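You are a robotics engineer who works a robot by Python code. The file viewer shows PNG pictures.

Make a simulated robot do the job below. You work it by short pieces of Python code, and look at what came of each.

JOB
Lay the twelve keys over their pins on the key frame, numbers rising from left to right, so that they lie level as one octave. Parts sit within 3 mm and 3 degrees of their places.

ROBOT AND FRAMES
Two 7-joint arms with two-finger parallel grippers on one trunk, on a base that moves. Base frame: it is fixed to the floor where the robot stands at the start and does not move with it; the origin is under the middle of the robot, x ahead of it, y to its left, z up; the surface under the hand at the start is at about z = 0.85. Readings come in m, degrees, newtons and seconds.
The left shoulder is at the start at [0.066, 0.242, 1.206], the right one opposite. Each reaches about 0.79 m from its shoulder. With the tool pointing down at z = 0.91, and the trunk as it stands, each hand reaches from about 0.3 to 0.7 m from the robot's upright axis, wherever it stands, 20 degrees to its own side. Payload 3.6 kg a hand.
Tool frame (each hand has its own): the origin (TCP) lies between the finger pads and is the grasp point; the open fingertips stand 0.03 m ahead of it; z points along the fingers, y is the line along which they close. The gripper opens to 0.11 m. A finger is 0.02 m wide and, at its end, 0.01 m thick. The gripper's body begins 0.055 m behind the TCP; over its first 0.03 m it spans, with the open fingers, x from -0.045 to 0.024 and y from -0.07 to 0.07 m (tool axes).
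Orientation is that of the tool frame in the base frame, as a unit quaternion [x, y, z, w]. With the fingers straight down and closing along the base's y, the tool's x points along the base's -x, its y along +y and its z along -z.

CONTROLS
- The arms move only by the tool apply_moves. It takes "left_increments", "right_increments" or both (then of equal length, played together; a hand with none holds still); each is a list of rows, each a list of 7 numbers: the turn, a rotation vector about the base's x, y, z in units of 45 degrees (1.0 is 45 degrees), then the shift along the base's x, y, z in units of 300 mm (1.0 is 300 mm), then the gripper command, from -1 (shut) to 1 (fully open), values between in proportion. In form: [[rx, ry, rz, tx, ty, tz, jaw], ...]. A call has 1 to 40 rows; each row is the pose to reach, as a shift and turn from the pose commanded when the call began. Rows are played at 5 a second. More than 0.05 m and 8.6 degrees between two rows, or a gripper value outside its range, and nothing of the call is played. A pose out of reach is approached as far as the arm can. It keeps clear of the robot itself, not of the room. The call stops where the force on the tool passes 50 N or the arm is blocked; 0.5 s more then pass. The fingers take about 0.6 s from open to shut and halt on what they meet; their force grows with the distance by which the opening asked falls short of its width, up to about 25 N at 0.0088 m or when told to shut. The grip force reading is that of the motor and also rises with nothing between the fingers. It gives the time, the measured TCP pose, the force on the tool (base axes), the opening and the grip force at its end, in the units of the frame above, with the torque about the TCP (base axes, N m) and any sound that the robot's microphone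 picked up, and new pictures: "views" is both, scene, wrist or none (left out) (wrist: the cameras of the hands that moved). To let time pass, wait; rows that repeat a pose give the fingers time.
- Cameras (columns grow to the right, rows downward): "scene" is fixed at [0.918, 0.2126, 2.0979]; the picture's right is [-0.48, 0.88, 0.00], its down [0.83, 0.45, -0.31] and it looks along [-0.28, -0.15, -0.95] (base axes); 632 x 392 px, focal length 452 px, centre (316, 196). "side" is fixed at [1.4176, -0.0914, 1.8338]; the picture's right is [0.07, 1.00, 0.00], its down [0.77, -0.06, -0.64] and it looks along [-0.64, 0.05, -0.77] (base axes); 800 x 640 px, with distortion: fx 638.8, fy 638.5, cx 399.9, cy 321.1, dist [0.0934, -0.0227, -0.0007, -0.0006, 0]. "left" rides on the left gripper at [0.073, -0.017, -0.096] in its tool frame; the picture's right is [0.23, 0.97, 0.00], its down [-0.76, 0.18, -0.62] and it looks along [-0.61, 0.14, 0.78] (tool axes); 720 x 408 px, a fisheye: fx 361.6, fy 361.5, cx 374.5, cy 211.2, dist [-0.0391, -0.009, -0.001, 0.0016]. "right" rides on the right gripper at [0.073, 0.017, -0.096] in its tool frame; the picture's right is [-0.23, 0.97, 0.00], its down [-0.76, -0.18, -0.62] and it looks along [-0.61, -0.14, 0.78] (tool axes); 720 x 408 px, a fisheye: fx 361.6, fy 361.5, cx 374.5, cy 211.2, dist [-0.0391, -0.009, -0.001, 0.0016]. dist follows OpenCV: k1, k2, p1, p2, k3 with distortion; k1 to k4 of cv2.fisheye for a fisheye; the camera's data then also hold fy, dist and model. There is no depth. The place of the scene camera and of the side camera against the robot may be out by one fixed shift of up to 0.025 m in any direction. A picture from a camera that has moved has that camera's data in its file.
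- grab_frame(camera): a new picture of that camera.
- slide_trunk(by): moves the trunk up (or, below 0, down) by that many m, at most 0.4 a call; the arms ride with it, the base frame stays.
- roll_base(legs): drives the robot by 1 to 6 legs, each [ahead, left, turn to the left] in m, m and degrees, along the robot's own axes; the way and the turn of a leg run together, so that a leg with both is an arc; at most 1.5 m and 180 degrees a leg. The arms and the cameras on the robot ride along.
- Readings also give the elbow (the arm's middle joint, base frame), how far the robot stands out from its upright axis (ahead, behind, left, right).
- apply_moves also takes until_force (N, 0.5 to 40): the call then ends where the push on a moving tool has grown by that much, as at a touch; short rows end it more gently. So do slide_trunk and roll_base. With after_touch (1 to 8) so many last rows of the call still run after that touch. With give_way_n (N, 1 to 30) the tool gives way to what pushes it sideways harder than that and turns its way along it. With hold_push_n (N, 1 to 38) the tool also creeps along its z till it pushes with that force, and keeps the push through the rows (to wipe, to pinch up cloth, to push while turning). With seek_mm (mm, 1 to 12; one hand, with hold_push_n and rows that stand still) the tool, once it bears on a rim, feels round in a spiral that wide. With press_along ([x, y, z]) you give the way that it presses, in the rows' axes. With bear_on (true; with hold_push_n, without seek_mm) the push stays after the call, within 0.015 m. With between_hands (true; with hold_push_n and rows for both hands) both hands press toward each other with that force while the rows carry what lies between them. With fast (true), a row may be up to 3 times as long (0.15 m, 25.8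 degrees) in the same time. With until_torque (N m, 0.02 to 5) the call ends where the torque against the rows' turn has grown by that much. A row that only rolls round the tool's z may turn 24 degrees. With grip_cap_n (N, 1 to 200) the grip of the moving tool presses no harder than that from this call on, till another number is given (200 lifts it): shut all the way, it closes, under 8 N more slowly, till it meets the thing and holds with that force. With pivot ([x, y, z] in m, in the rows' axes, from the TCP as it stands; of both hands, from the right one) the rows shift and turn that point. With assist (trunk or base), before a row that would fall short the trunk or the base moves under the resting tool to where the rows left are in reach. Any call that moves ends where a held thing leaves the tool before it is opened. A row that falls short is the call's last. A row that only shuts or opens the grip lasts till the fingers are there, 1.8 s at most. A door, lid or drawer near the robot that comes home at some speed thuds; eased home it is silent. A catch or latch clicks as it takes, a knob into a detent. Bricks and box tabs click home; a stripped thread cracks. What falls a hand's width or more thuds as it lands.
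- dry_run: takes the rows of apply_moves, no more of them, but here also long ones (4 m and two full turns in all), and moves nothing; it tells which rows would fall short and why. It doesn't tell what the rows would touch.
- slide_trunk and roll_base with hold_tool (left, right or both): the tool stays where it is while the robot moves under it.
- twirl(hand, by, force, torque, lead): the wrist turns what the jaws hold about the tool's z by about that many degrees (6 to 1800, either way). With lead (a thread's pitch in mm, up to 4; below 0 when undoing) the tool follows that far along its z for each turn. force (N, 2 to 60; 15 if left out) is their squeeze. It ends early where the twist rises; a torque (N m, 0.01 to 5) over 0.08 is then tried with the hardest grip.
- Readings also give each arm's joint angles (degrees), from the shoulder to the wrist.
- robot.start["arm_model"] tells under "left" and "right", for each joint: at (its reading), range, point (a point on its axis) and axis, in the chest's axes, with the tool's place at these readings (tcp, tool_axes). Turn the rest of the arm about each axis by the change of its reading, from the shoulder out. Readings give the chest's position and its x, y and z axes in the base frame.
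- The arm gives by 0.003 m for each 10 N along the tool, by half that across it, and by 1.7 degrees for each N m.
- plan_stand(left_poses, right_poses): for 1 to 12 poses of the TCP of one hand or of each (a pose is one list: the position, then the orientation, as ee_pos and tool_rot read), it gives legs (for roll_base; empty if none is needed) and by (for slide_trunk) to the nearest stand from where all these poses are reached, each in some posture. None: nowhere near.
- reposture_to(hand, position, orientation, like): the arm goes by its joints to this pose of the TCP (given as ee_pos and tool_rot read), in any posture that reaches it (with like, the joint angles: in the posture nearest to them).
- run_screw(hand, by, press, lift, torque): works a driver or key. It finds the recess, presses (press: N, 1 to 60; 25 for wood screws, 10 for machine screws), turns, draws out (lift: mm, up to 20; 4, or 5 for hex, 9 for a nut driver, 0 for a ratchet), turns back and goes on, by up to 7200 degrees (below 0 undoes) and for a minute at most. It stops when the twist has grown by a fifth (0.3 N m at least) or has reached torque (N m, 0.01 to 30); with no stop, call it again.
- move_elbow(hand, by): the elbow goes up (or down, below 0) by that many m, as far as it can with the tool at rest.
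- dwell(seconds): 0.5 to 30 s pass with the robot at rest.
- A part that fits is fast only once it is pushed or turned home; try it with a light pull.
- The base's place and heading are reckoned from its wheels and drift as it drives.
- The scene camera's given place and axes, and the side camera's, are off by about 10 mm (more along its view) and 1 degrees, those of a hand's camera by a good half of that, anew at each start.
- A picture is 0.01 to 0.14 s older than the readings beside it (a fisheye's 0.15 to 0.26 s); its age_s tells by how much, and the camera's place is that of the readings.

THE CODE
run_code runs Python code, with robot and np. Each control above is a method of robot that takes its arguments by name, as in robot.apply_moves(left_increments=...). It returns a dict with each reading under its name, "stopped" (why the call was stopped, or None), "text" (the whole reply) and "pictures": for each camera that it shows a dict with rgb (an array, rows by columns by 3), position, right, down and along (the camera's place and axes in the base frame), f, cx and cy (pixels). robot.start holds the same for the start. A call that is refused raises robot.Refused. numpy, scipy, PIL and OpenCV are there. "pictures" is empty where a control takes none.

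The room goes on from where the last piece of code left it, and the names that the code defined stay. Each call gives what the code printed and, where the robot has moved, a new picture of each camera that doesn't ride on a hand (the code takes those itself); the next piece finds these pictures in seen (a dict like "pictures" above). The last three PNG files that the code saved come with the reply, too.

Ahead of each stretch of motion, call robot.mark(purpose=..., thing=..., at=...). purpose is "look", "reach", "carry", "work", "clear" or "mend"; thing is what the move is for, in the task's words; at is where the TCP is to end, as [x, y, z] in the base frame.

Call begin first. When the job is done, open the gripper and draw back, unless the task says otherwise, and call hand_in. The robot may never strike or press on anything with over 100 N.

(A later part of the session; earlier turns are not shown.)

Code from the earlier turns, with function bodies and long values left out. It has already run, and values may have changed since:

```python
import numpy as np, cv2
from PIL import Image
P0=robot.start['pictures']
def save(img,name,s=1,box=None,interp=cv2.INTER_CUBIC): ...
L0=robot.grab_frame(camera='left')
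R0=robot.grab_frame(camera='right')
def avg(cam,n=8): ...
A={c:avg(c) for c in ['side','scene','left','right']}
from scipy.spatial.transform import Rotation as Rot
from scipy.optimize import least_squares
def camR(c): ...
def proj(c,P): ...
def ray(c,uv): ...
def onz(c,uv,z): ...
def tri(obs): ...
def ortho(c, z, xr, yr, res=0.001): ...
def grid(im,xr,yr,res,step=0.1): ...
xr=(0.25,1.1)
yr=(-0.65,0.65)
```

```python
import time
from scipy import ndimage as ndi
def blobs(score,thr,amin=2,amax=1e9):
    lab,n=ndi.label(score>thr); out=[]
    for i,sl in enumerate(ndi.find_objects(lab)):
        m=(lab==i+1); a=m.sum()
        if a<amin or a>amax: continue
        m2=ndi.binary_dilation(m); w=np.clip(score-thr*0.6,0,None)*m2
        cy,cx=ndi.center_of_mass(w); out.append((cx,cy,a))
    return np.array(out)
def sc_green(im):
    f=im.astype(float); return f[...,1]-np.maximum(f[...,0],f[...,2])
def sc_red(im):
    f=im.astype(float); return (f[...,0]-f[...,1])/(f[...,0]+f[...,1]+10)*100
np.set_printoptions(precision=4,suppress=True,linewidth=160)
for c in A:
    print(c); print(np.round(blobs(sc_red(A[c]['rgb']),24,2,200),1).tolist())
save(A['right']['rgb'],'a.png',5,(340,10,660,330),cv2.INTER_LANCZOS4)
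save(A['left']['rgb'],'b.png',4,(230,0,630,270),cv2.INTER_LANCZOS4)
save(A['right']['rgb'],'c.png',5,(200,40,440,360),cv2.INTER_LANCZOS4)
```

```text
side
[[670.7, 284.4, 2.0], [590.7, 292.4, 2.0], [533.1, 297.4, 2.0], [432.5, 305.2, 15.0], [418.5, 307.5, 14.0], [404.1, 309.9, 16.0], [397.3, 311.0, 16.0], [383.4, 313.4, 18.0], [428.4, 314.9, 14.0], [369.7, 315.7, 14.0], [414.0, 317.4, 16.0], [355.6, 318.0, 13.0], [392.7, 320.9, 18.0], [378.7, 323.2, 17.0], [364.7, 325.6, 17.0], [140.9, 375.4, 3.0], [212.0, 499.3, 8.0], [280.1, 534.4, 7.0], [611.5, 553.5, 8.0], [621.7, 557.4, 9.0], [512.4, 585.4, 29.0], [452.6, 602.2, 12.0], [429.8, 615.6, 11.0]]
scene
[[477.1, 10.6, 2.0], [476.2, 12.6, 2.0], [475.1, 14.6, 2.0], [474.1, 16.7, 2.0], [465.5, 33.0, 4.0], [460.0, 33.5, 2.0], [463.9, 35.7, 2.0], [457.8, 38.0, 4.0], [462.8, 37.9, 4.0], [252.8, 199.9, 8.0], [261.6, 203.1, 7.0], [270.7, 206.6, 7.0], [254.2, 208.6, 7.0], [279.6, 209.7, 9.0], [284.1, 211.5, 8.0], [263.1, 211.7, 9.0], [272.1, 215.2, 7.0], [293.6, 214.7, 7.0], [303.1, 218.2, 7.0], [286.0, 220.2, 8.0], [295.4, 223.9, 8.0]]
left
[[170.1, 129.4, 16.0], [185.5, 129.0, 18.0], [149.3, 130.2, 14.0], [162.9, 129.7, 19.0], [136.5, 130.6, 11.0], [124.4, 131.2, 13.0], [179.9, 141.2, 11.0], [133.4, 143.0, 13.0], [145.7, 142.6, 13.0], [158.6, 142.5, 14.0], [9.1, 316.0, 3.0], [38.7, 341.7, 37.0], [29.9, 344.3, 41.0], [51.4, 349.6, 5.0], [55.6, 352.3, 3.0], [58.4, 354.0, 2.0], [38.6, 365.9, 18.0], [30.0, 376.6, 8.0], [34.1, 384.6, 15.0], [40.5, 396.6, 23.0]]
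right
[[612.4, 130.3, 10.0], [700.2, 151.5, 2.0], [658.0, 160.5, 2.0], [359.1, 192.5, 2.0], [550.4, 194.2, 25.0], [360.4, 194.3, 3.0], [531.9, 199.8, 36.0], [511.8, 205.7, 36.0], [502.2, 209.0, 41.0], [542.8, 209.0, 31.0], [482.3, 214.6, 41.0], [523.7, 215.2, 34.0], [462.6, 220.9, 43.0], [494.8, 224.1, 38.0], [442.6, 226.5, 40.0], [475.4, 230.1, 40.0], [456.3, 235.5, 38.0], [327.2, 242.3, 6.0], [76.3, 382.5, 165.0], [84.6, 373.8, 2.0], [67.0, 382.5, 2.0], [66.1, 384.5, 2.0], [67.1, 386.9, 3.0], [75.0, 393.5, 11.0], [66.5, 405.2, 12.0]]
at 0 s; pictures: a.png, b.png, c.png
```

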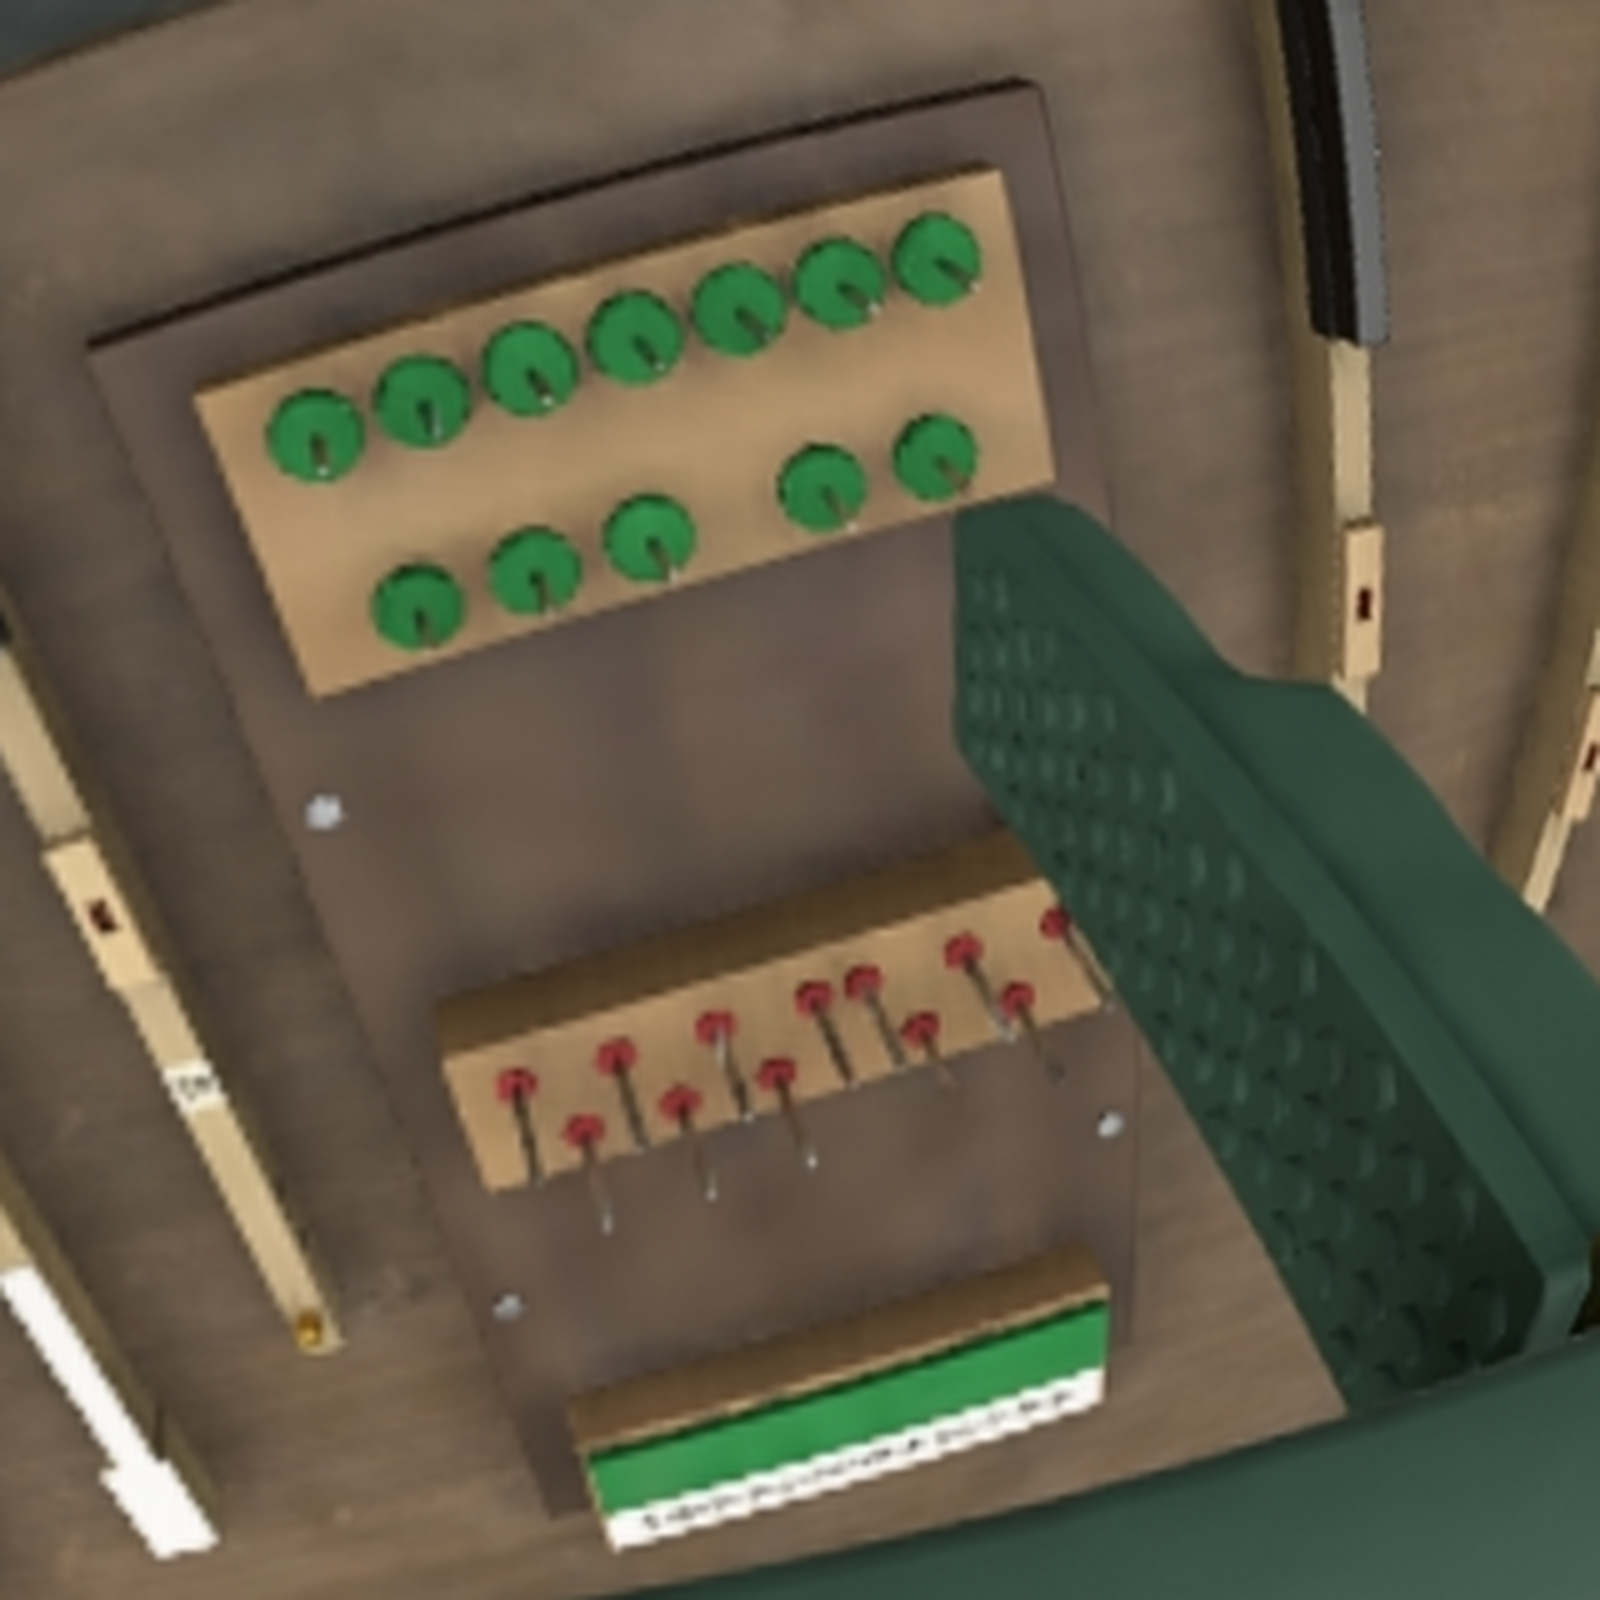

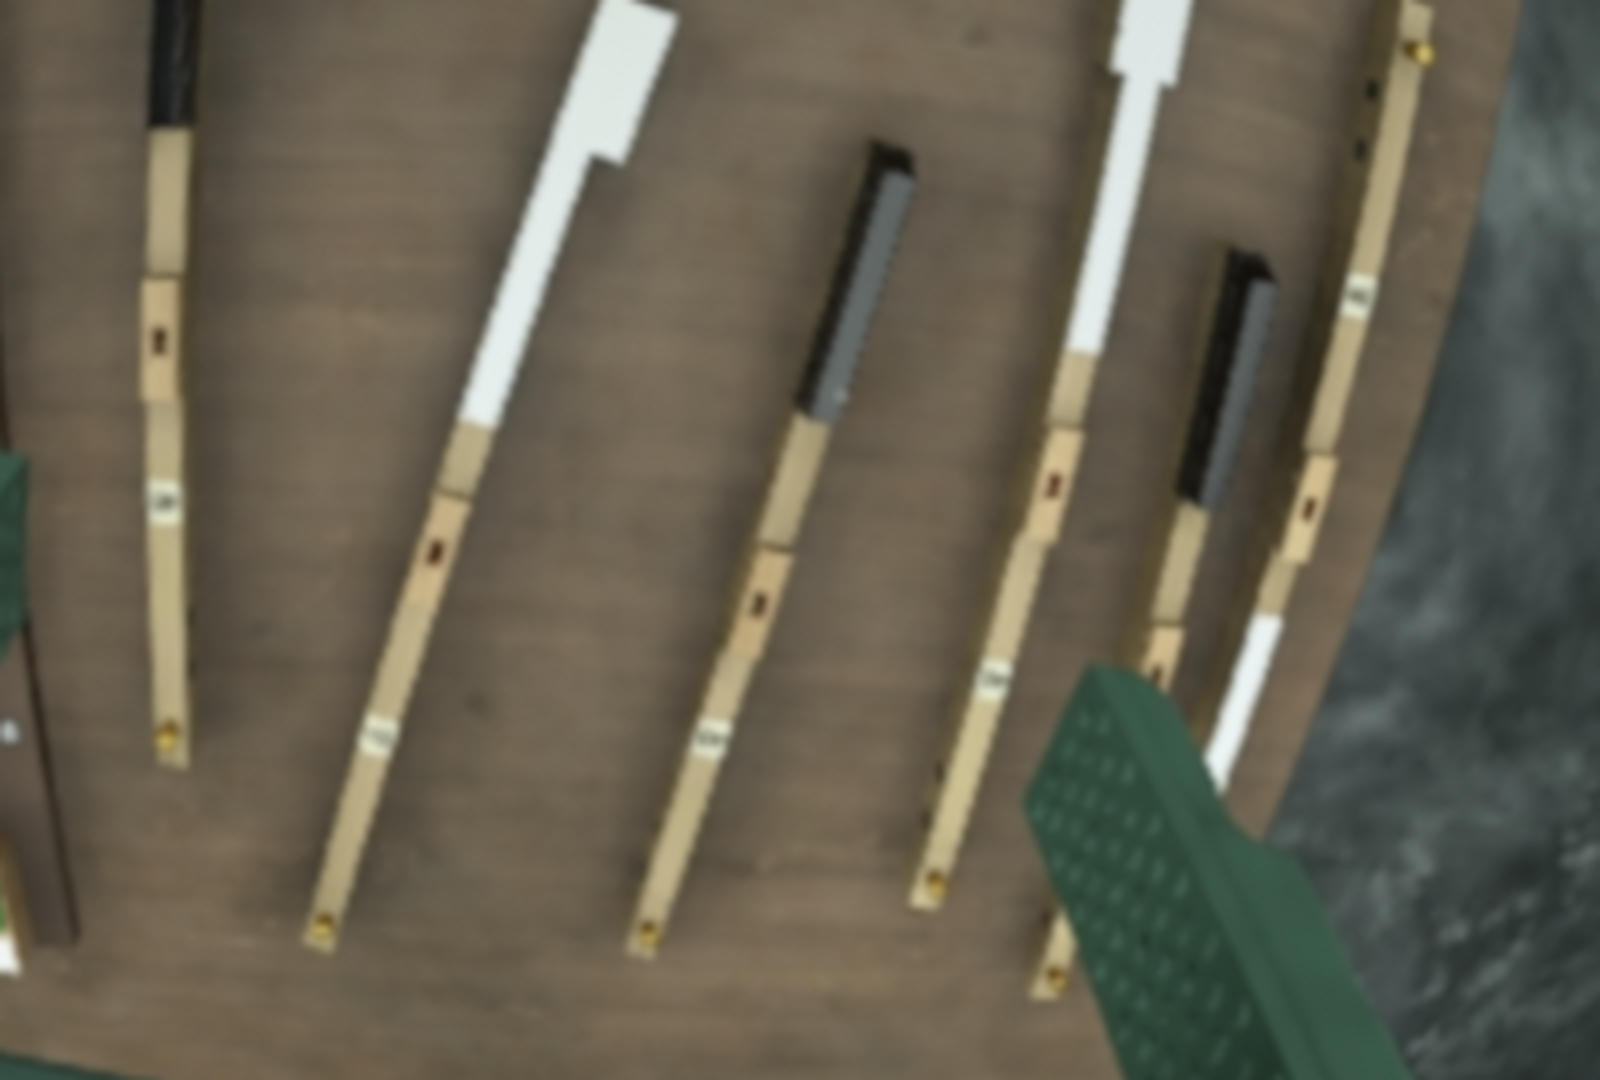

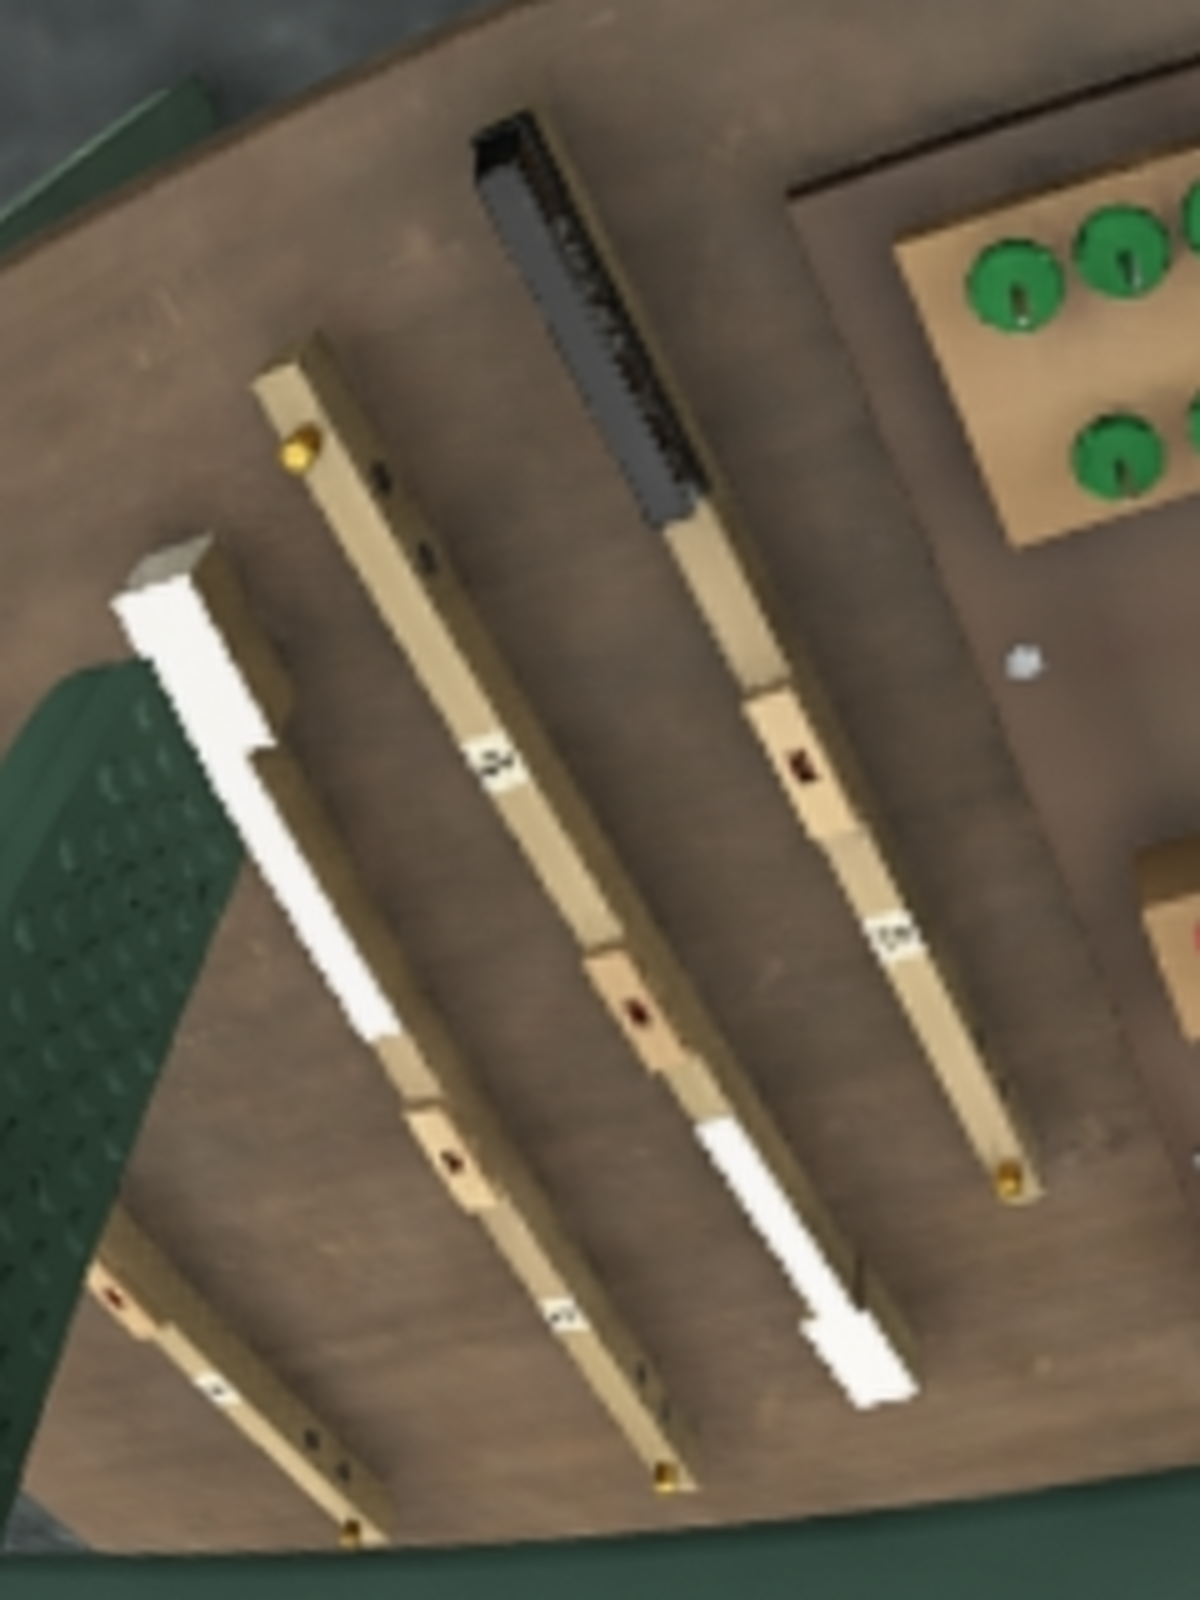

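```python
WH=[40,42,44,45,47,49,51]; BL=[41,43,46,48,50]
obs={c:{} for c in A}
rs={'side':[(432.5,305.2),(428.4,314.9),(418.5,307.5),(414.0,317.4),(404.1,309.9),(397.3,311.0),(392.7,320.9),(383.4,313.4),(378.7,323.2),(369.7,315.7),(364.7,325.6),(355.6,318.0)],
'scene':[(303.1,218.2),(295.4,223.9),(293.6,214.7),(286.0,220.2),(284.1,211.5),(279.6,209.7),(272.1,215.2),(270.7,206.6),(263.1,211.7),(261.6,203.1),(254.2,208.6),(252.8,199.9)],
'left':[None,None,(185.5,129.0),None,(170.1,129.4),(162.9,129.7),(158.6,142.5),(149.3,130.2),(145.7,142.6),(136.5,130.6),(133.4,143.0),(124.4,131.2)],
'right':[None,(542.8,209.0),(531.9,199.8),(523.7,215.2),(511.8,205.7),(502.2,209.0),(494.8,224.1),(482.3,214.6),(475.4,230.1),(462.6,220.9),(456.3,235.5),(442.6,226.5)]}
for c in rs:
    for i,p in enumerate(rs[c]):
        if p: obs[c]['r%d'%(40+i)]=np.array(p)
def cent(im,uv,sc,rad,thr):
    uv=np.array(uv,float)
    for it in range(5):
        Y,X=np.mgrid[0:im.shape[0],0:im.shape[1]]
        m=np.hypot(X-uv[0],Y-uv[1])<=rad
        w=np.clip(sc-thr,0,None)*m
        if w.sum()==0: return None
        uv=np.array([(w*X).sum()/w.sum(),(w*Y).sum()/w.sum()])
    return uv
for c,box in [('side',(330,235,425,280)),('scene',(260,138,335,188)),('left',(100,0,210,62)),('right',(385,45,545,145))]:
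    s=sc_green(A[c]['rgb']); m=np.zeros_like(s); m[box[1]:box[3],box[0]:box[2]]=1
    b=ndi.binary_fill_holes(ndi.binary_closing((s*m)>(28 if c!='left' else 32)))
    b=(s*m)>(40 if c!='left' else 36)
    lab,n=ndi.label(b); out=[]
    for i in range(n):
        pts=np.argwhere(lab==i+1)[:,::-1]
        if len(pts)<6: continue
        h=cv2.convexHull(pts.astype(np.int32)); M=cv2.moments(h)
        if M['m00']>0: out.append((round(M['m10']/M['m00'],1),round(M['m01']/M['m00'],1),len(pts)))
    print(c,out)
```

```text
side [(409.7, 246.2, 39), (398.8, 247.9, 34), (388.1, 249.6, 38), (377.0, 251.3, 42), (365.9, 253.2, 41), (354.6, 254.9, 36), (343.8, 256.4, 42), (410.4, 262.4, 41), (397.4, 264.4, 42), (377.5, 267.5, 43), (364.5, 269.5, 44), (351.5, 271.5, 44)]
scene [(278.7, 148.4, 18), (285.9, 150.6, 17), (293.1, 153.4, 17), (300.9, 156.0, 19), (308.1, 158.6, 17), (315.9, 161.4, 17), (275.2, 162.5, 18), (323.3, 163.9, 16), (283.9, 165.9, 19), (292.2, 168.5, 18), (305.9, 173.2, 20), (314.9, 176.8, 20)]
left [(191.2, 7.7, 113), (176.4, 10.1, 108), (162.5, 12.8, 92), (149.4, 15.4, 90), (136.8, 18.0, 82), (125.1, 20.9, 77), (114.0, 24.0, 69), (186.7, 40.3, 111), (170.2, 42.5, 99), (147.3, 46.0, 85), (133.5, 48.3, 72), (120.9, 50.9, 69)]
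right [(526.9, 61.4, 194), (507.2, 66.1, 202), (487.3, 71.6, 215), (466.5, 77.2, 223), (445.4, 83.4, 226), (424.0, 89.9, 215), (402.7, 96.9, 217), (526.6, 101.1, 167), (504.1, 107.2, 183), (469.4, 117.2, 194), (446.6, 123.9, 189), (423.2, 131.1, 179)]
at 0 s; pictures: none, as the robot has not moved
```

```python
gs={'side':([(409.7, 246.2), (398.8, 247.9), (388.1, 249.6), (377.0, 251.3), (365.9, 253.2), (354.6, 254.9), (343.8, 256.4)],[(410.4, 262.4), (397.4, 264.4), (377.5, 267.5), (364.5, 269.5), (351.5, 271.5)]),
'scene':([(323.3,163.9),(315.9,161.4),(308.1,158.6),(300.9,156.0),(293.1,153.4),(285.9,150.6),(278.7,148.4)],[(314.9,176.8),(305.9,173.2),(292.2,168.5),(283.9,165.9),(275.2,162.5)]),
'left':([(191.2, 7.7), (176.4, 10.1), (162.5, 12.8), (149.4, 15.4), (136.8, 18.0), (125.1, 20.9), (114.0, 24.0)],[(186.7, 40.3), (170.2, 42.5), (147.3, 46.0), (133.5, 48.3), (120.9, 50.9)]),
'right':([(526.9, 61.4), (507.2, 66.1), (487.3, 71.6), (466.5, 77.2), (445.4, 83.4), (424.0, 89.9), (402.7, 96.9)],[(526.6, 101.1), (504.1, 107.2), (469.4, 117.2), (446.6, 123.9), (423.2, 131.1)])}
for c in gs:
    for k,p in zip(WH,gs[c][0]): obs[c]['g%d'%k]=np.array(p)
    for k,p in zip(BL,gs[c][1]): obs[c]['g%d'%k]=np.array(p)
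# approx pixel for slots / labels / screws
def z(p,s,o): return ((p[0]+.5)/s-.5+o[0],(p[1]+.5)/s-.5+o[1])
ap={c:{} for c in A}
for k,sl,lb in [(48,(179,490),(217,614)),(51,(467,590),(488,769)),(43,(755,564),(795,696)),(42,(923,420),(1010,582)),(50,(1155,522),(1234,650)),(40,(1158,366),(1055,240))]:
    ap['side']['s%d'%k]=z(sl,5,(440,180)); ap['side']['l%d'%k]=z(lb,5,(440,180))
for k,sl,lb in [(46,(326,582),(321,711)),(44,(688,476),(683,639)),(49,(856,388),(842,265)),(41,(994,271),(1012,376)),(45,(610,1079),(386,1099)),(47,(881,1219),(1110,1178))]:
    ap['side']['s%d'%k]=z(sl,4,(60,230)); ap['side']['l%d'%k]=z(lb,4,(60,230))
for k,p in enumerate([(749,372),(168,466),(899,813),(263,928)]): ap['side']['w%d'%k]=z(p,6,(310,220))
for k,sl,lb in [(48,(159,340),(164,503)),(51,(435,552),(378,737)),(43,(759,604),(711,739)),(42,(1053,485),(993,679)),(40,(1309,508),(1357,296))]:
    ap['left']['s%d'%k]=z(sl,4,(230,0)); ap['left']['l%d'%k]=z(lb,4,(230,0))
for k,sl,lb in [(41,(172,178),(192,243)),(49,(138,246),(125,160)),(44,(104,283),(128,354))]:
    ap['left']['s%d'%k]=z(sl,2,(0,0)); ap['left']['l%d'%k]=z(lb,2,(0,0))
for k,p in enumerate([(436,142),(227,164),(464,366),(273,358)]): ap['left']['w%d'%k]=z(p,2,(0,0))
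for k,sl,lb in [(41,(802,767),(893,936)),(49,(637,1012),(495,762)),(44,(452,1160),(562,1315)),(46,(113,1298),(217,1390))]:
    ap['right']['s%d'%k]=z(sl,5,(200,40)); ap['right']['l%d'%k]=z(lb,5,(200,40))
ap['right']['s48']=z((1364,604),5,(340,10)); ap['right']['s51']=z((1317,322),2,(0,0)); ap['right']['s43']=z((1402,303),2,(0,0))
for k,p in [(1,(323,812)),(2,(1109,1124)),(3,(508,1306))]: ap['right']['w%d'%k]=z(p,5,(340,10))
for k,sl,lb in [(40,(124,571),(140,652)),(50,(154,486),(145,424)),(42,(227,549),(217,464)),(43,(315,478),(314,413)),(51,(430,472),(437,387)),(48,(534,536),(528,470)),(41,(873,505),(862,441)),(49,(937,436),(947,518)),(44,(1012,389),(1005,303)),(46,(1165,343),(1155,278)),(45,(1014,97),(1098,100)),(47,(907,33),(820,46))]:
    for n,p in (('s',sl),('l',lb)): ap['scene'][n+str(k)]=proj(A['scene'],[1.1-p[1]*.001,0.65-p[0]*.001,0.875])
for k,p in enumerate([(614,537),(811,510),(588,351),(785,323)]): ap['scene']['w%d'%k]=proj(A['scene'],[1.1-p[1]*.001,0.65-p[0]*.001,0.875])
for c in ap:
    im=A[c]['rgb'].astype(float)
    for n,p in ap[c].items():
        q=None
        if n[0]=='w': 
            s=im[...,2]; q=cent(im,p,s,4,s[int(p[1]+.5),int(p[0]+.5)]*.3+70)
        if q is None: q=np.array(p)
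        obs[c][n]=q
def pert(c,v):
    d=dict(c); R=Rot.from_rotvec(v[3:6]).as_matrix()@camR(c); d['position']=c['position']+v[:3]
    d['right'],d['down'],d['along']=R.T; return d
names=sorted({n for c in obs for n in obs[c] if sum(n in obs[d] for d in obs)>=2})
X0=np.array([tri([(A[c],obs[c][n]) for c in obs if n in obs[c]]) for n in names])
cams=list(A)
sig={'side':(0.02,0.017),'scene':(0.02,0.017),'left':(0.004,0.007),'right':(0.004,0.007)}
def res(v):
    r=[];X=v[24:].reshape(-1,3)
    for i,c in enumerate(cams):
        cc=pert(A[c],v[6*i:6*i+6]); idx=[j for j,n in enumerate(names) if n in obs[c]]
        r.append(((proj(cc,X[idx])-np.array([obs[c][names[j]] for j in idx]))/0.3).ravel())
        r.append(v[6*i:6*i+3]/sig[c][0]); r.append(v[6*i+3:6*i+6]/sig[c][1])
    for pre in 'rgwsl':
        zz=X[[j for j,n in enumerate(names) if n[0]==pre],2]
        r.append((zz-zz.mean())/0.0003); 
    zz=X[:,2]
    return np.concatenate(r)
s=least_squares(res,np.r_[np.zeros(24),X0.ravel()],loss='soft_l1',x_scale=0.01)
print(np.sqrt(np.mean(s.fun**2)))
for i,c in enumerate(cams): print(c,s.x[6*i:6*i+3]*1000,np.degrees(s.x[6*i+3:6*i+6]))
X=dict(zip(names,s.x[24:].reshape(-1,3)))
for n in names: print(n,X[n])
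C0={c:pert(A[c],s.x[6*i:6*i+6]) for i,c in enumerate(cams)}
```

```text
0.4783043563310774
side [-27.2853   2.9286  -2.7675] [ 0.0283 -0.564  -0.1976]
scene [-23.0848  -0.2042  -1.8328] [ 0.6019  0.8485 -0.2944]
left [-1.284   2.9703  9.7625] [ 0.2667 -0.0035 -0.7023]
right [ 3.1451 -3.1867 -7.3988] [0.5231 0.1898 0.3631]
g40 [0.4283 0.0077 0.8877]
g41 [0.4749 0.0048 0.8877]
g42 [ 0.4314 -0.0155  0.8877]
g43 [ 0.4786 -0.0227  0.8877]
g44 [ 0.4349 -0.0385  0.8878]
g45 [ 0.4379 -0.0616  0.8877]
g46 [ 0.4844 -0.0636  0.8877]
g47 [ 0.4412 -0.0848  0.8877]
g48 [ 0.4879 -0.0898  0.8877]
g49 [ 0.4444 -0.108   0.8877]
g50 [ 0.4916 -0.1164  0.8877]
g51 [ 0.4478 -0.1309  0.8878]
l40 [0.4087 0.525  0.883 ]
l41 [ 0.618  -0.1941  0.883 ]
l42 [0.597  0.4464 0.883 ]
l43 [0.6475 0.349  0.883 ]
l44 [ 0.755  -0.3351  0.883 ]
l45 [ 0.9549 -0.4264  0.883 ]
l46 [ 0.7788 -0.4825  0.8831]
l47 [ 1.0098 -0.1529  0.883 ]
l48 [0.59   0.1371 0.8831]
l49 [ 0.541  -0.2775  0.8829]
l50 [0.6375 0.5187 0.883 ]
l51 [0.6733 0.2262 0.883 ]
r40 [0.6023 0.0363 0.8986]
r41 [0.6257 0.0259 0.8986]
r42 [0.6062 0.0088 0.8987]
r43 [ 0.6297 -0.0019  0.8986]
r44 [ 0.61   -0.0191  0.8985]
r45 [ 0.612  -0.0323  0.8987]
r46 [ 0.6354 -0.0426  0.8987]
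r47 [ 0.6156 -0.059   0.8985]
r48 [ 0.639  -0.0692  0.8987]
r49 [ 0.6193 -0.0854  0.8987]
r50 [ 0.6427 -0.0954  0.8987]
r51 [ 0.6228 -0.1118  0.8986]
s40 [0.4914 0.5387 0.8886]
s41 [ 0.5557 -0.203   0.8887]
s42 [0.5134 0.4361 0.8886]
s43 [0.5848 0.3488 0.8887]
s44 [ 0.6698 -0.3393  0.8885]
s45 [ 0.9574 -0.3418  0.8886]
s46 [ 0.7157 -0.4898  0.8886]
s47 [ 1.0206 -0.2368  0.8887]
s48 [0.5274 0.1311 0.8886]
s49 [ 0.6238 -0.2661  0.8886]
s50 [0.576  0.5083 0.8886]
s51 [0.589  0.2347 0.8886]
w0 [0.5203 0.0502 0.8747]
w1 [ 0.5476 -0.1465  0.8746]
w2 [0.7068 0.0757 0.8746]
w3 [ 0.7337 -0.1206  0.8745]
at 0 s; pictures: none, as the robot has not moved
```

```python
def Rtool(yaw,pitch=0):
    return Rot.from_euler('z',yaw,degrees=True)*Rot.from_euler('y',pitch,degrees=True)*Rot.from_quat([0,1,0,0])
KEY={}
for k in range(40,52):
    d=X['l%d'%k]-X['s%d'%k]; d[2]=0; d/=np.linalg.norm(d)
    yaw=np.degrees(np.arctan2(d[1],d[0])); g=X['s%d'%k]+d*(0.038 if k in WH else 0.012); g[2]=0.895
    KEY[k]=(g,yaw); print(k,g,round(yaw,1))
def pose(p,yaw,pitch=0): return list(map(float,p))+list(map(float,Rtool(yaw,pitch).as_quat()))
for k in KEY:
    h='left' if KEY[k][0][1]>0 else 'right'
    r=robot.plan_stand(**{h+'_poses':[pose(*KEY[k])]}); print(k,h,r['text'])
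for h in ['left','right']:
    r=robot.plan_stand(**{h+'_poses':[pose([0.64,0.04,0.94],8),pose([0.66,-0.107,0.94],8)]}); print(h,r['text'])
```

```text
40 [0.4539 0.5325 0.895 ] -170.6
41 [ 0.5676 -0.2013  0.895 ] 8.2
42 [0.5511 0.4408 0.895 ] 7.1
43 [0.5968 0.3488 0.895 ] 0.2
44 [ 0.7077 -0.3374  0.895 ] 2.8
45 [ 0.9563 -0.3798  0.895 ] -91.7
46 [ 0.7276 -0.4885  0.895 ] 6.6
47 [ 1.0158 -0.1991  0.895 ] 97.3
48 [0.5394 0.1323 0.895 ] 5.5
49 [ 0.5862 -0.2713  0.895 ] -172.2
50 [0.5879 0.5103 0.895 ] 9.6
51 [0.6268 0.2309 0.895 ] -5.8
40 left legs: []
by: -0.1
41 right legs: []
by: -0.1
42 left legs: [[0.075, 0.0, 0.0]]
by: 0.0
43 left legs: [[0.075, 0.0, 0.0]]
by: 0.0
44 right legs: [[0.15, 0.0, 0.0]]
by: -0.1
45 right legs: [[0.225, -0.45, 0.0], [0.0, 0.0, 60.0]]
by: -0.1
46 right legs: [[0.225, -0.075, 0.0]]
by: 0.0
47 right legs: [[0.225, -0.075, 0.0], [0.0, 0.0, 60.0]]
by: 0.0
48 left legs: []
by: -0.1
49 right legs: [[0.075, 0.0, 0.0]]
by: 0.0
50 left legs: [[0.15, 0.0, 0.0]]
by: 0.0
51 left legs: [[0.075, 0.0, 0.0]]
by: -0.1
left legs: [[0.225, -0.075, 0.0]]
by: 0.0
right legs: [[0.15, 0.075, 0.0]]
by: 0.0
at 0 s; pictures: scene, side
```

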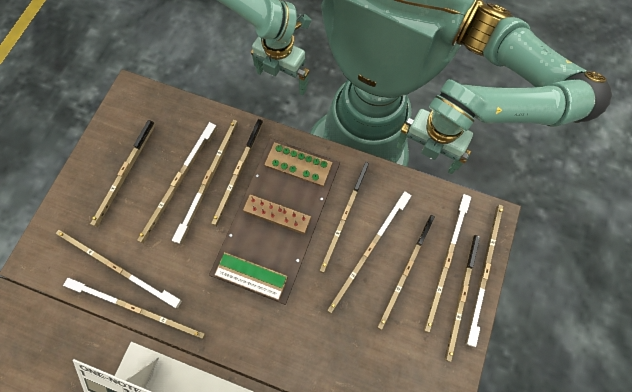

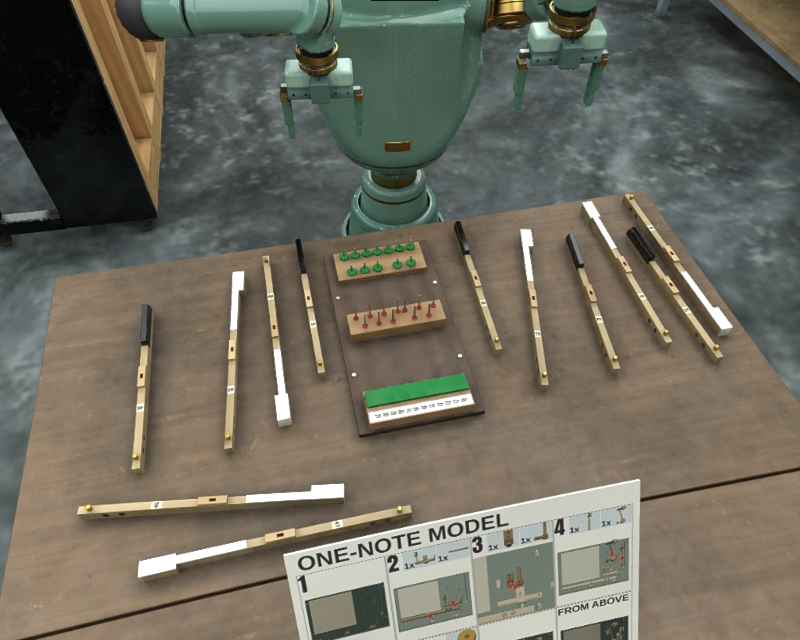

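```python
save(A['side']['rgb'],'a.png',2); save(A['scene']['rgb'],'b.png',2.5)
xr=(-0.6,1.4);yr=(-1.4,1.2)
save(grid(ortho(C0['side'],0.0,(-1.2,1.2),yr,0.002),(-1.2,1.2),yr,0.002,0.2),'c.png')
```

```text
at 0 s; pictures: a.png, b.png, c.png
```

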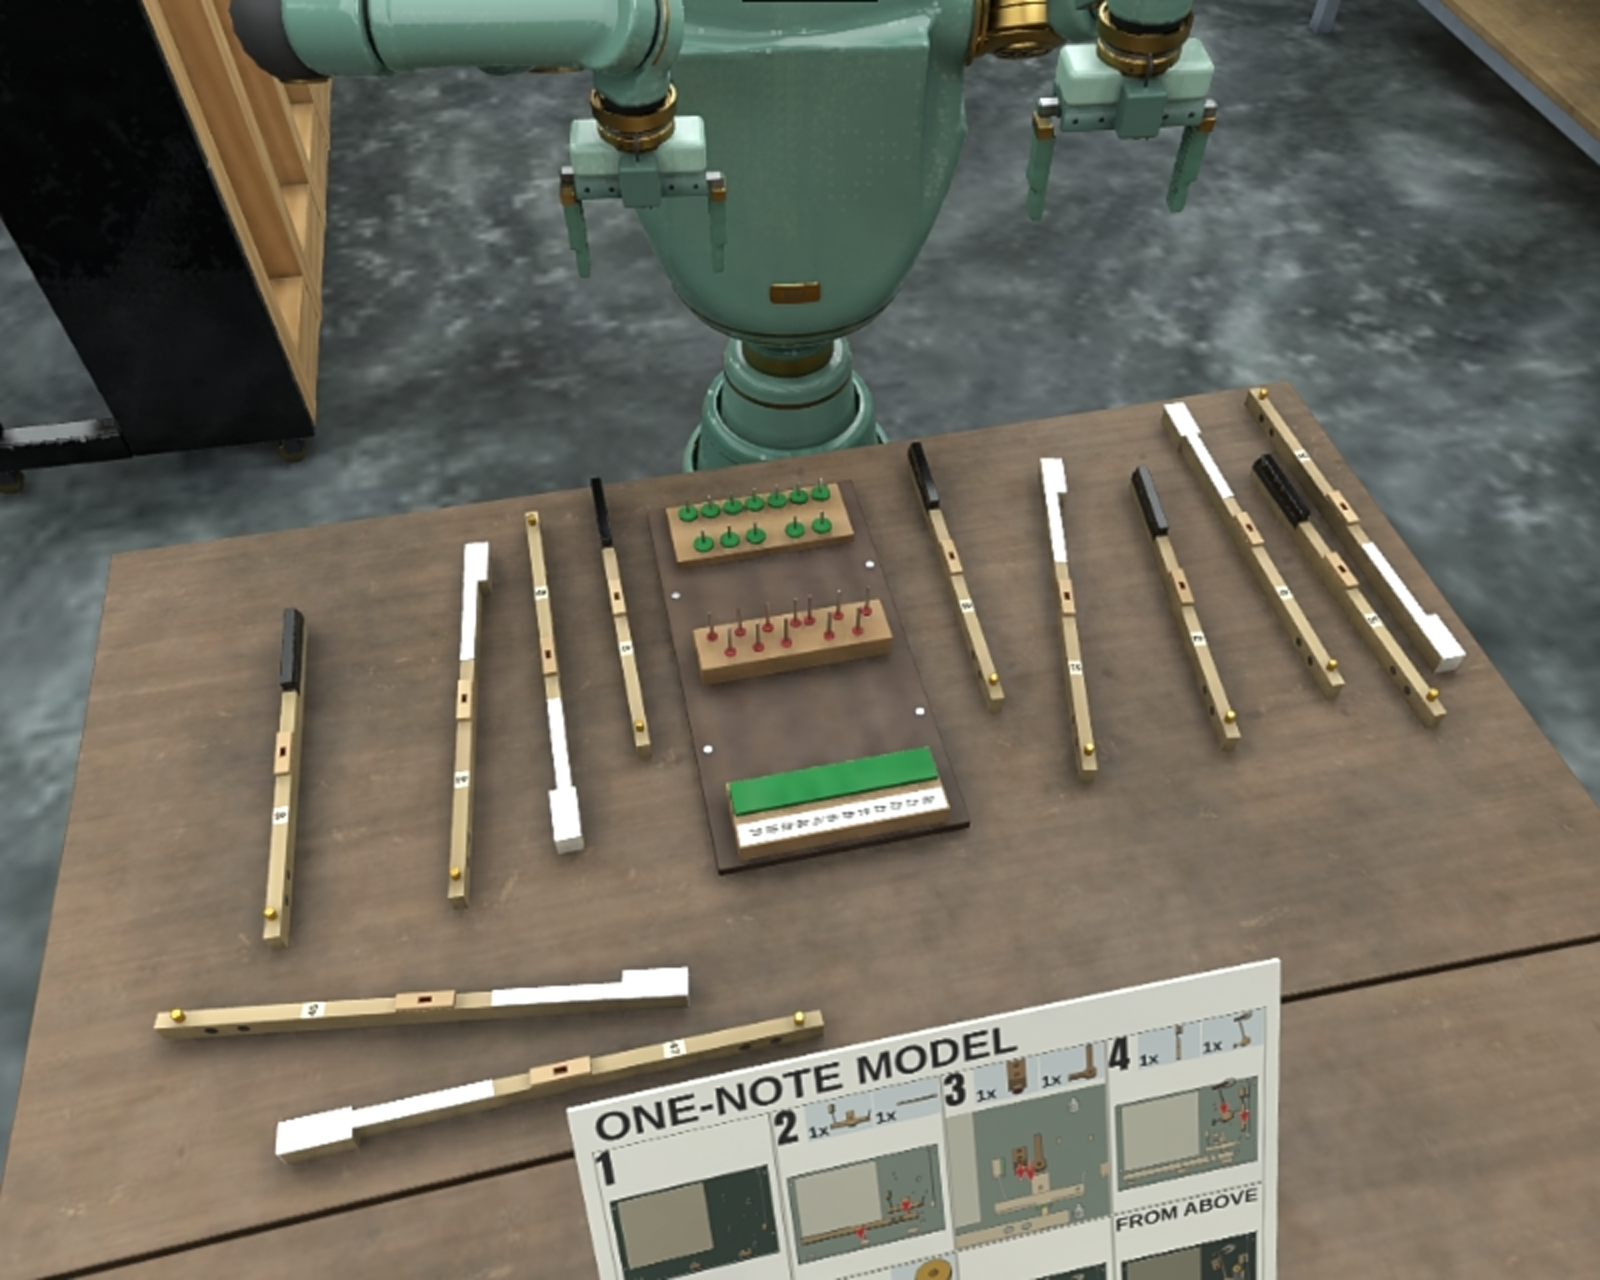

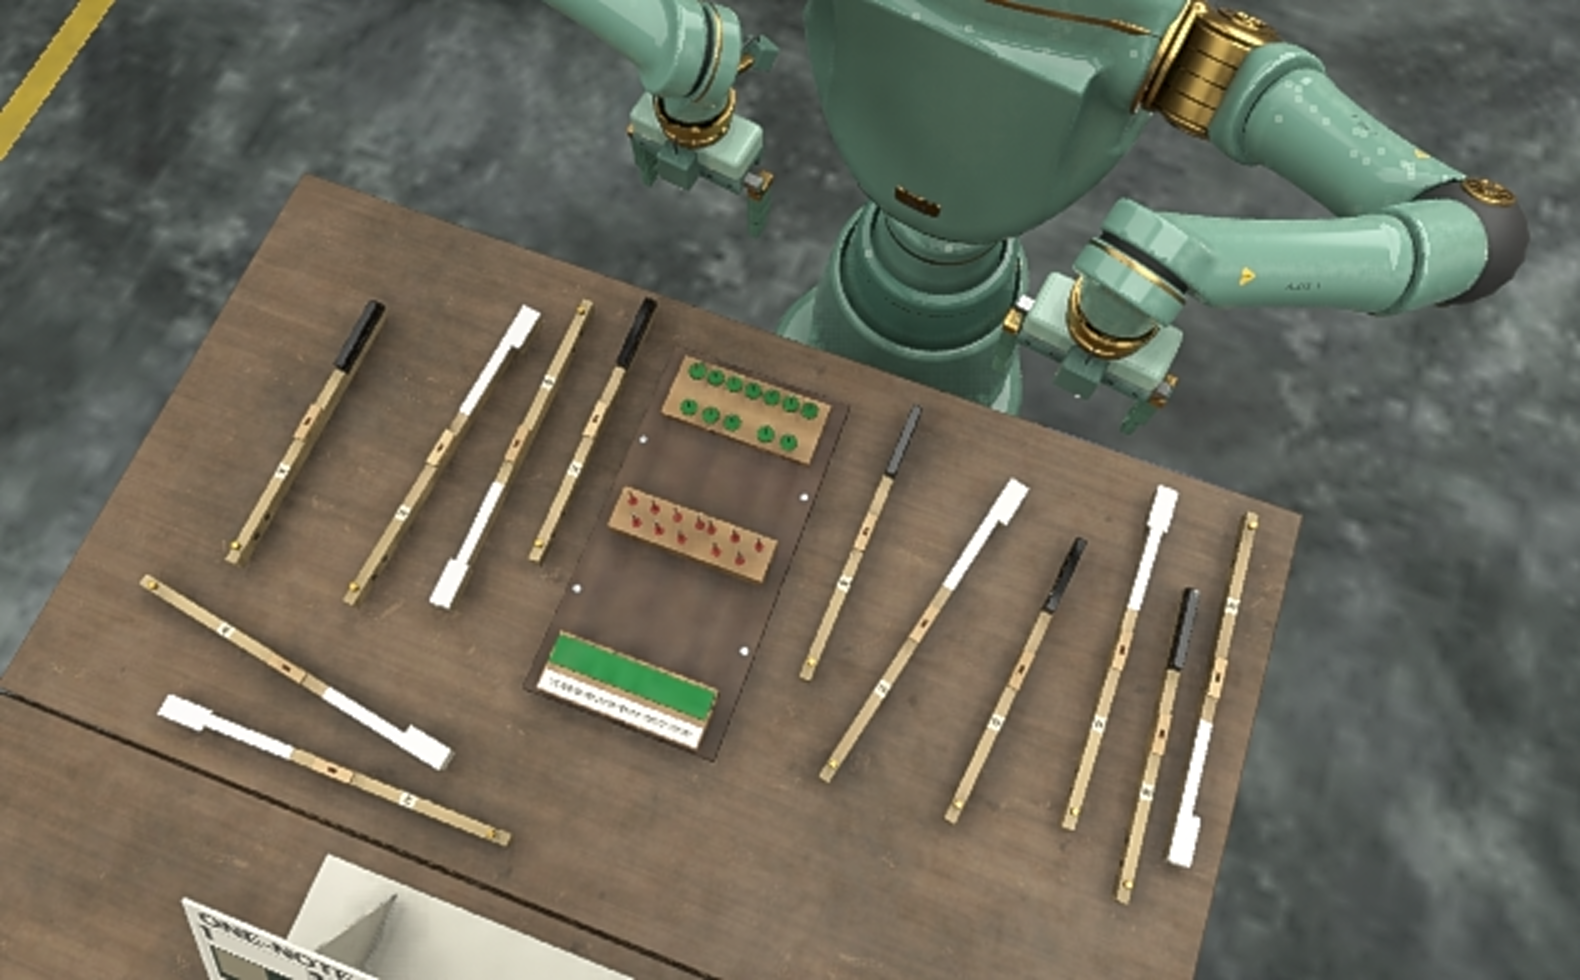

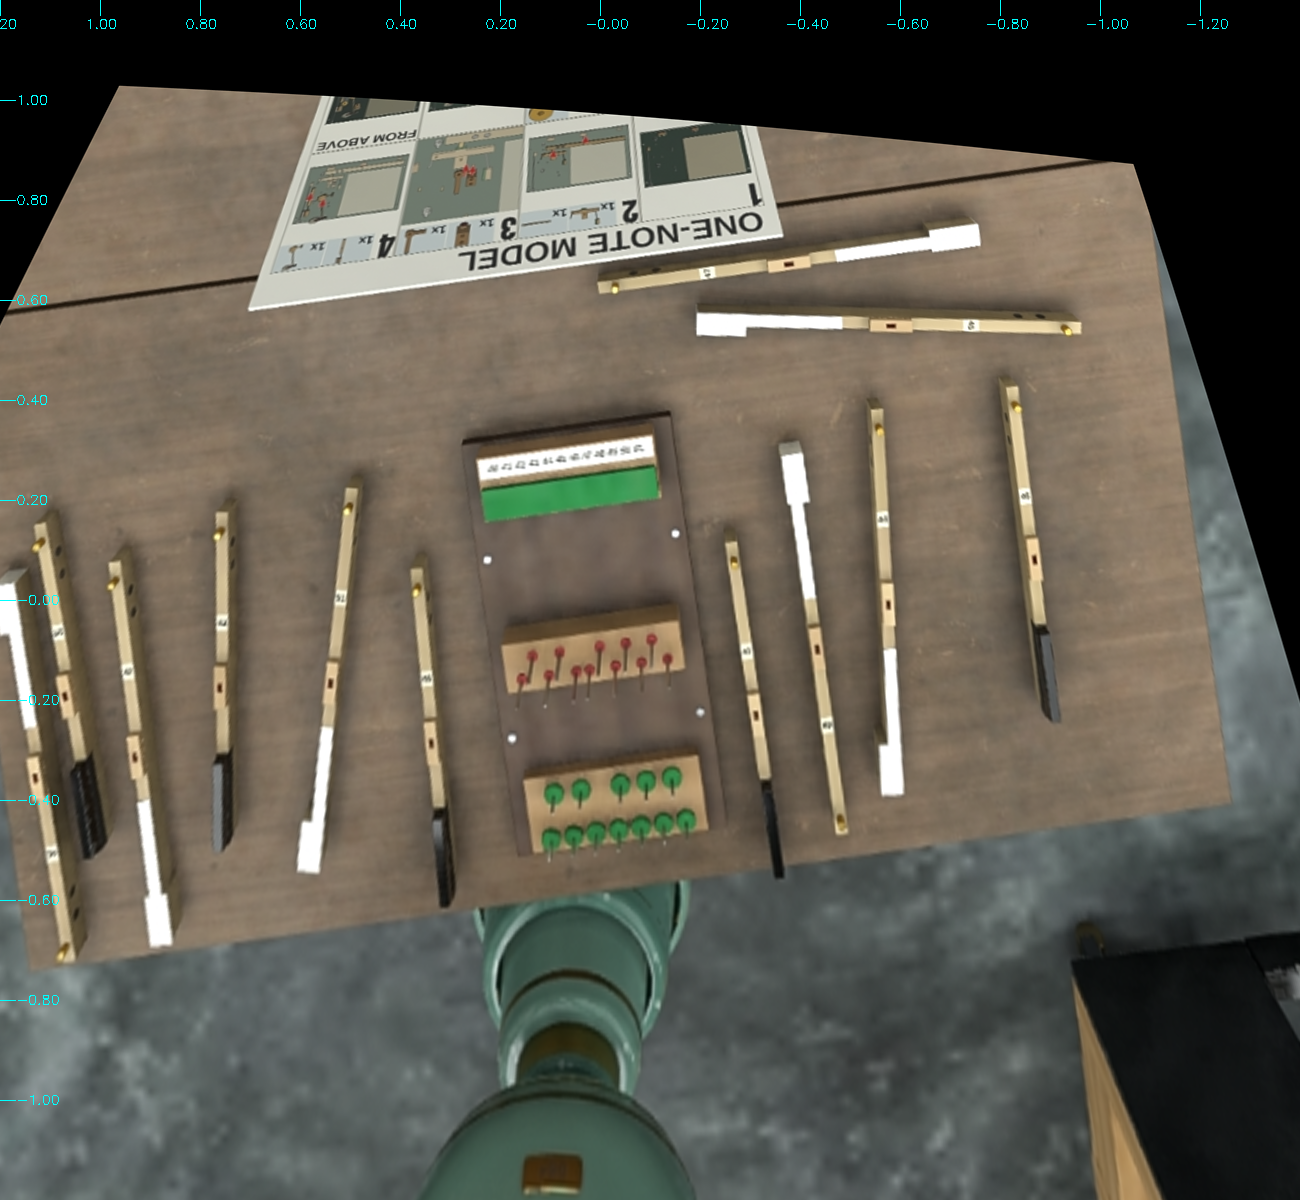

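```python
S=C0['side'];SC=C0['scene']
print('plate',tri([(S,z((795,292),2,(0,0))),(SC,z((918,201),2.5,(0,0)))]))
def onx(c,uv,x):
    d=ray(c,uv)[0]; return c['position']+d*(x-c['position'][0])/d[0]
for a,b in [((640,205),(950,205)),((665,270),(918,270)),((700,310),(885,310)),((725,350),(852,350)),((703,405),(875,405)),((683,460),(888,440))]:
    print(onx(S,z(a,2,(0,0)),0.02),onx(S,z(b,2,(0,0)),0.02))
print('table corners',onz(S,z((113,554),2,(0,0)),0.859),onz(S,z((1288,382),2,(0,0)),0.859),onz(SC,z((309,175),2.5,(0,0)),0.859),onz(SC,z((1302,515),2.5,(0,0)),0.859))
print('sign top',tri([(S,z((568,1108),2,(0,0))),(SC,z((183,899),2.5,(0,0)))]), 'sign foot',onz(SC,z((329,855),2.5,(0,0)),0.859))
print('finger tips R',onx(S,z((584,274),2,(0,0)),0.384),onx(S,z((718,268),2,(0,0)),0.384))
print('finger tips L',onx(S,z((1035,217),2,(0,0)),0.4357),onx(S,z((1177,209),2,(0,0)),0.4357))
AM=robot.start['arm_model']
def fk(h,q,full=False):
    m=AM[h]; R=np.eye(3);t=np.zeros(3);pts=[];axs=[]
    for i in range(7):
        p=np.array(m['point'][i]);a=np.array(m['axis'][i]);a=a/np.linalg.norm(a)
        pts.append(R@p+t);axs.append(R@a)
        Ri=Rot.from_rotvec(a*np.radians(q[i]-m['at'][i])).as_matrix()
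        t=R@(p-Ri@p)+t; R=R@Ri
    P=R@np.array(m['tcp'])+t; Rt=R@np.array(m['tool_axes']).T
    return (P,Rt,np.array(pts),np.array(axs)) if full else (P,Rt)
cp=np.array(robot.start['chest position']);cR=np.array(robot.start['chest axes']).T
for h in AM:
    P,Rt,pts,axs=fk(h,AM[h]['at'],True); print(h,cp+cR@P,robot.start[h+'_ee_pos']); print(cp+pts@cR.T)
```

```text
plate [0.145  0.0025 0.9332]
[ 0.02   -0.1711  0.9721] [0.02   0.1989 0.9549]
[ 0.02   -0.1494  0.883 ] [0.02   0.167  0.8667]
[ 0.02   -0.11    0.8223] [0.02   0.1284 0.8092]
[ 0.02   -0.0811  0.758 ] [0.02   0.0876 0.7482]
[ 0.02   -0.1155  0.667 ] [0.02   0.123  0.6519]
[ 0.02   -0.1501  0.5677] [0.02   0.145  0.5859]
table corners [ 0.4375 -0.7098  0.859 ] [0.2619 0.5635 0.859 ] [ 0.4369 -0.7046  0.859 ] [0.259  0.5645 0.859 ]
sign top [ 1.1352 -0.1938  1.1256] sign foot [ 1.0961 -0.1996  0.859 ]
finger tips R [ 0.384  -0.2062  1.1338] [ 0.384  -0.0851  1.1347]
finger tips L [0.4357 0.1858 1.2053] [0.4357 0.3071 1.2053]
left [0.4351 0.2473 1.2271] [0.4357, 0.2478, 1.2266]
[[0.0664 0.174  1.2063]
 [0.0664 0.2421 1.2063]
 [0.1152 0.3121 1.2446]
 [0.2495 0.4567 1.3426]
 [0.3218 0.4017 1.3755]
 [0.435  0.2473 1.417 ]
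 [0.435  0.2473 1.362 ]]
right [ 0.3841 -0.1471  1.1551] [0.3841, -0.1477, 1.1552]
[[ 0.0664 -0.1733  1.2063]
 [ 0.0664 -0.2414  1.2063]
 [ 0.1314 -0.3022  1.2352]
 [ 0.3004 -0.422   1.3102]
 [ 0.3449 -0.3383  1.3291]
 [ 0.3841 -0.1471  1.3451]
 [ 0.3841 -0.1471  1.29  ]]
at 0 s; pictures: none, as the robot has not moved
```

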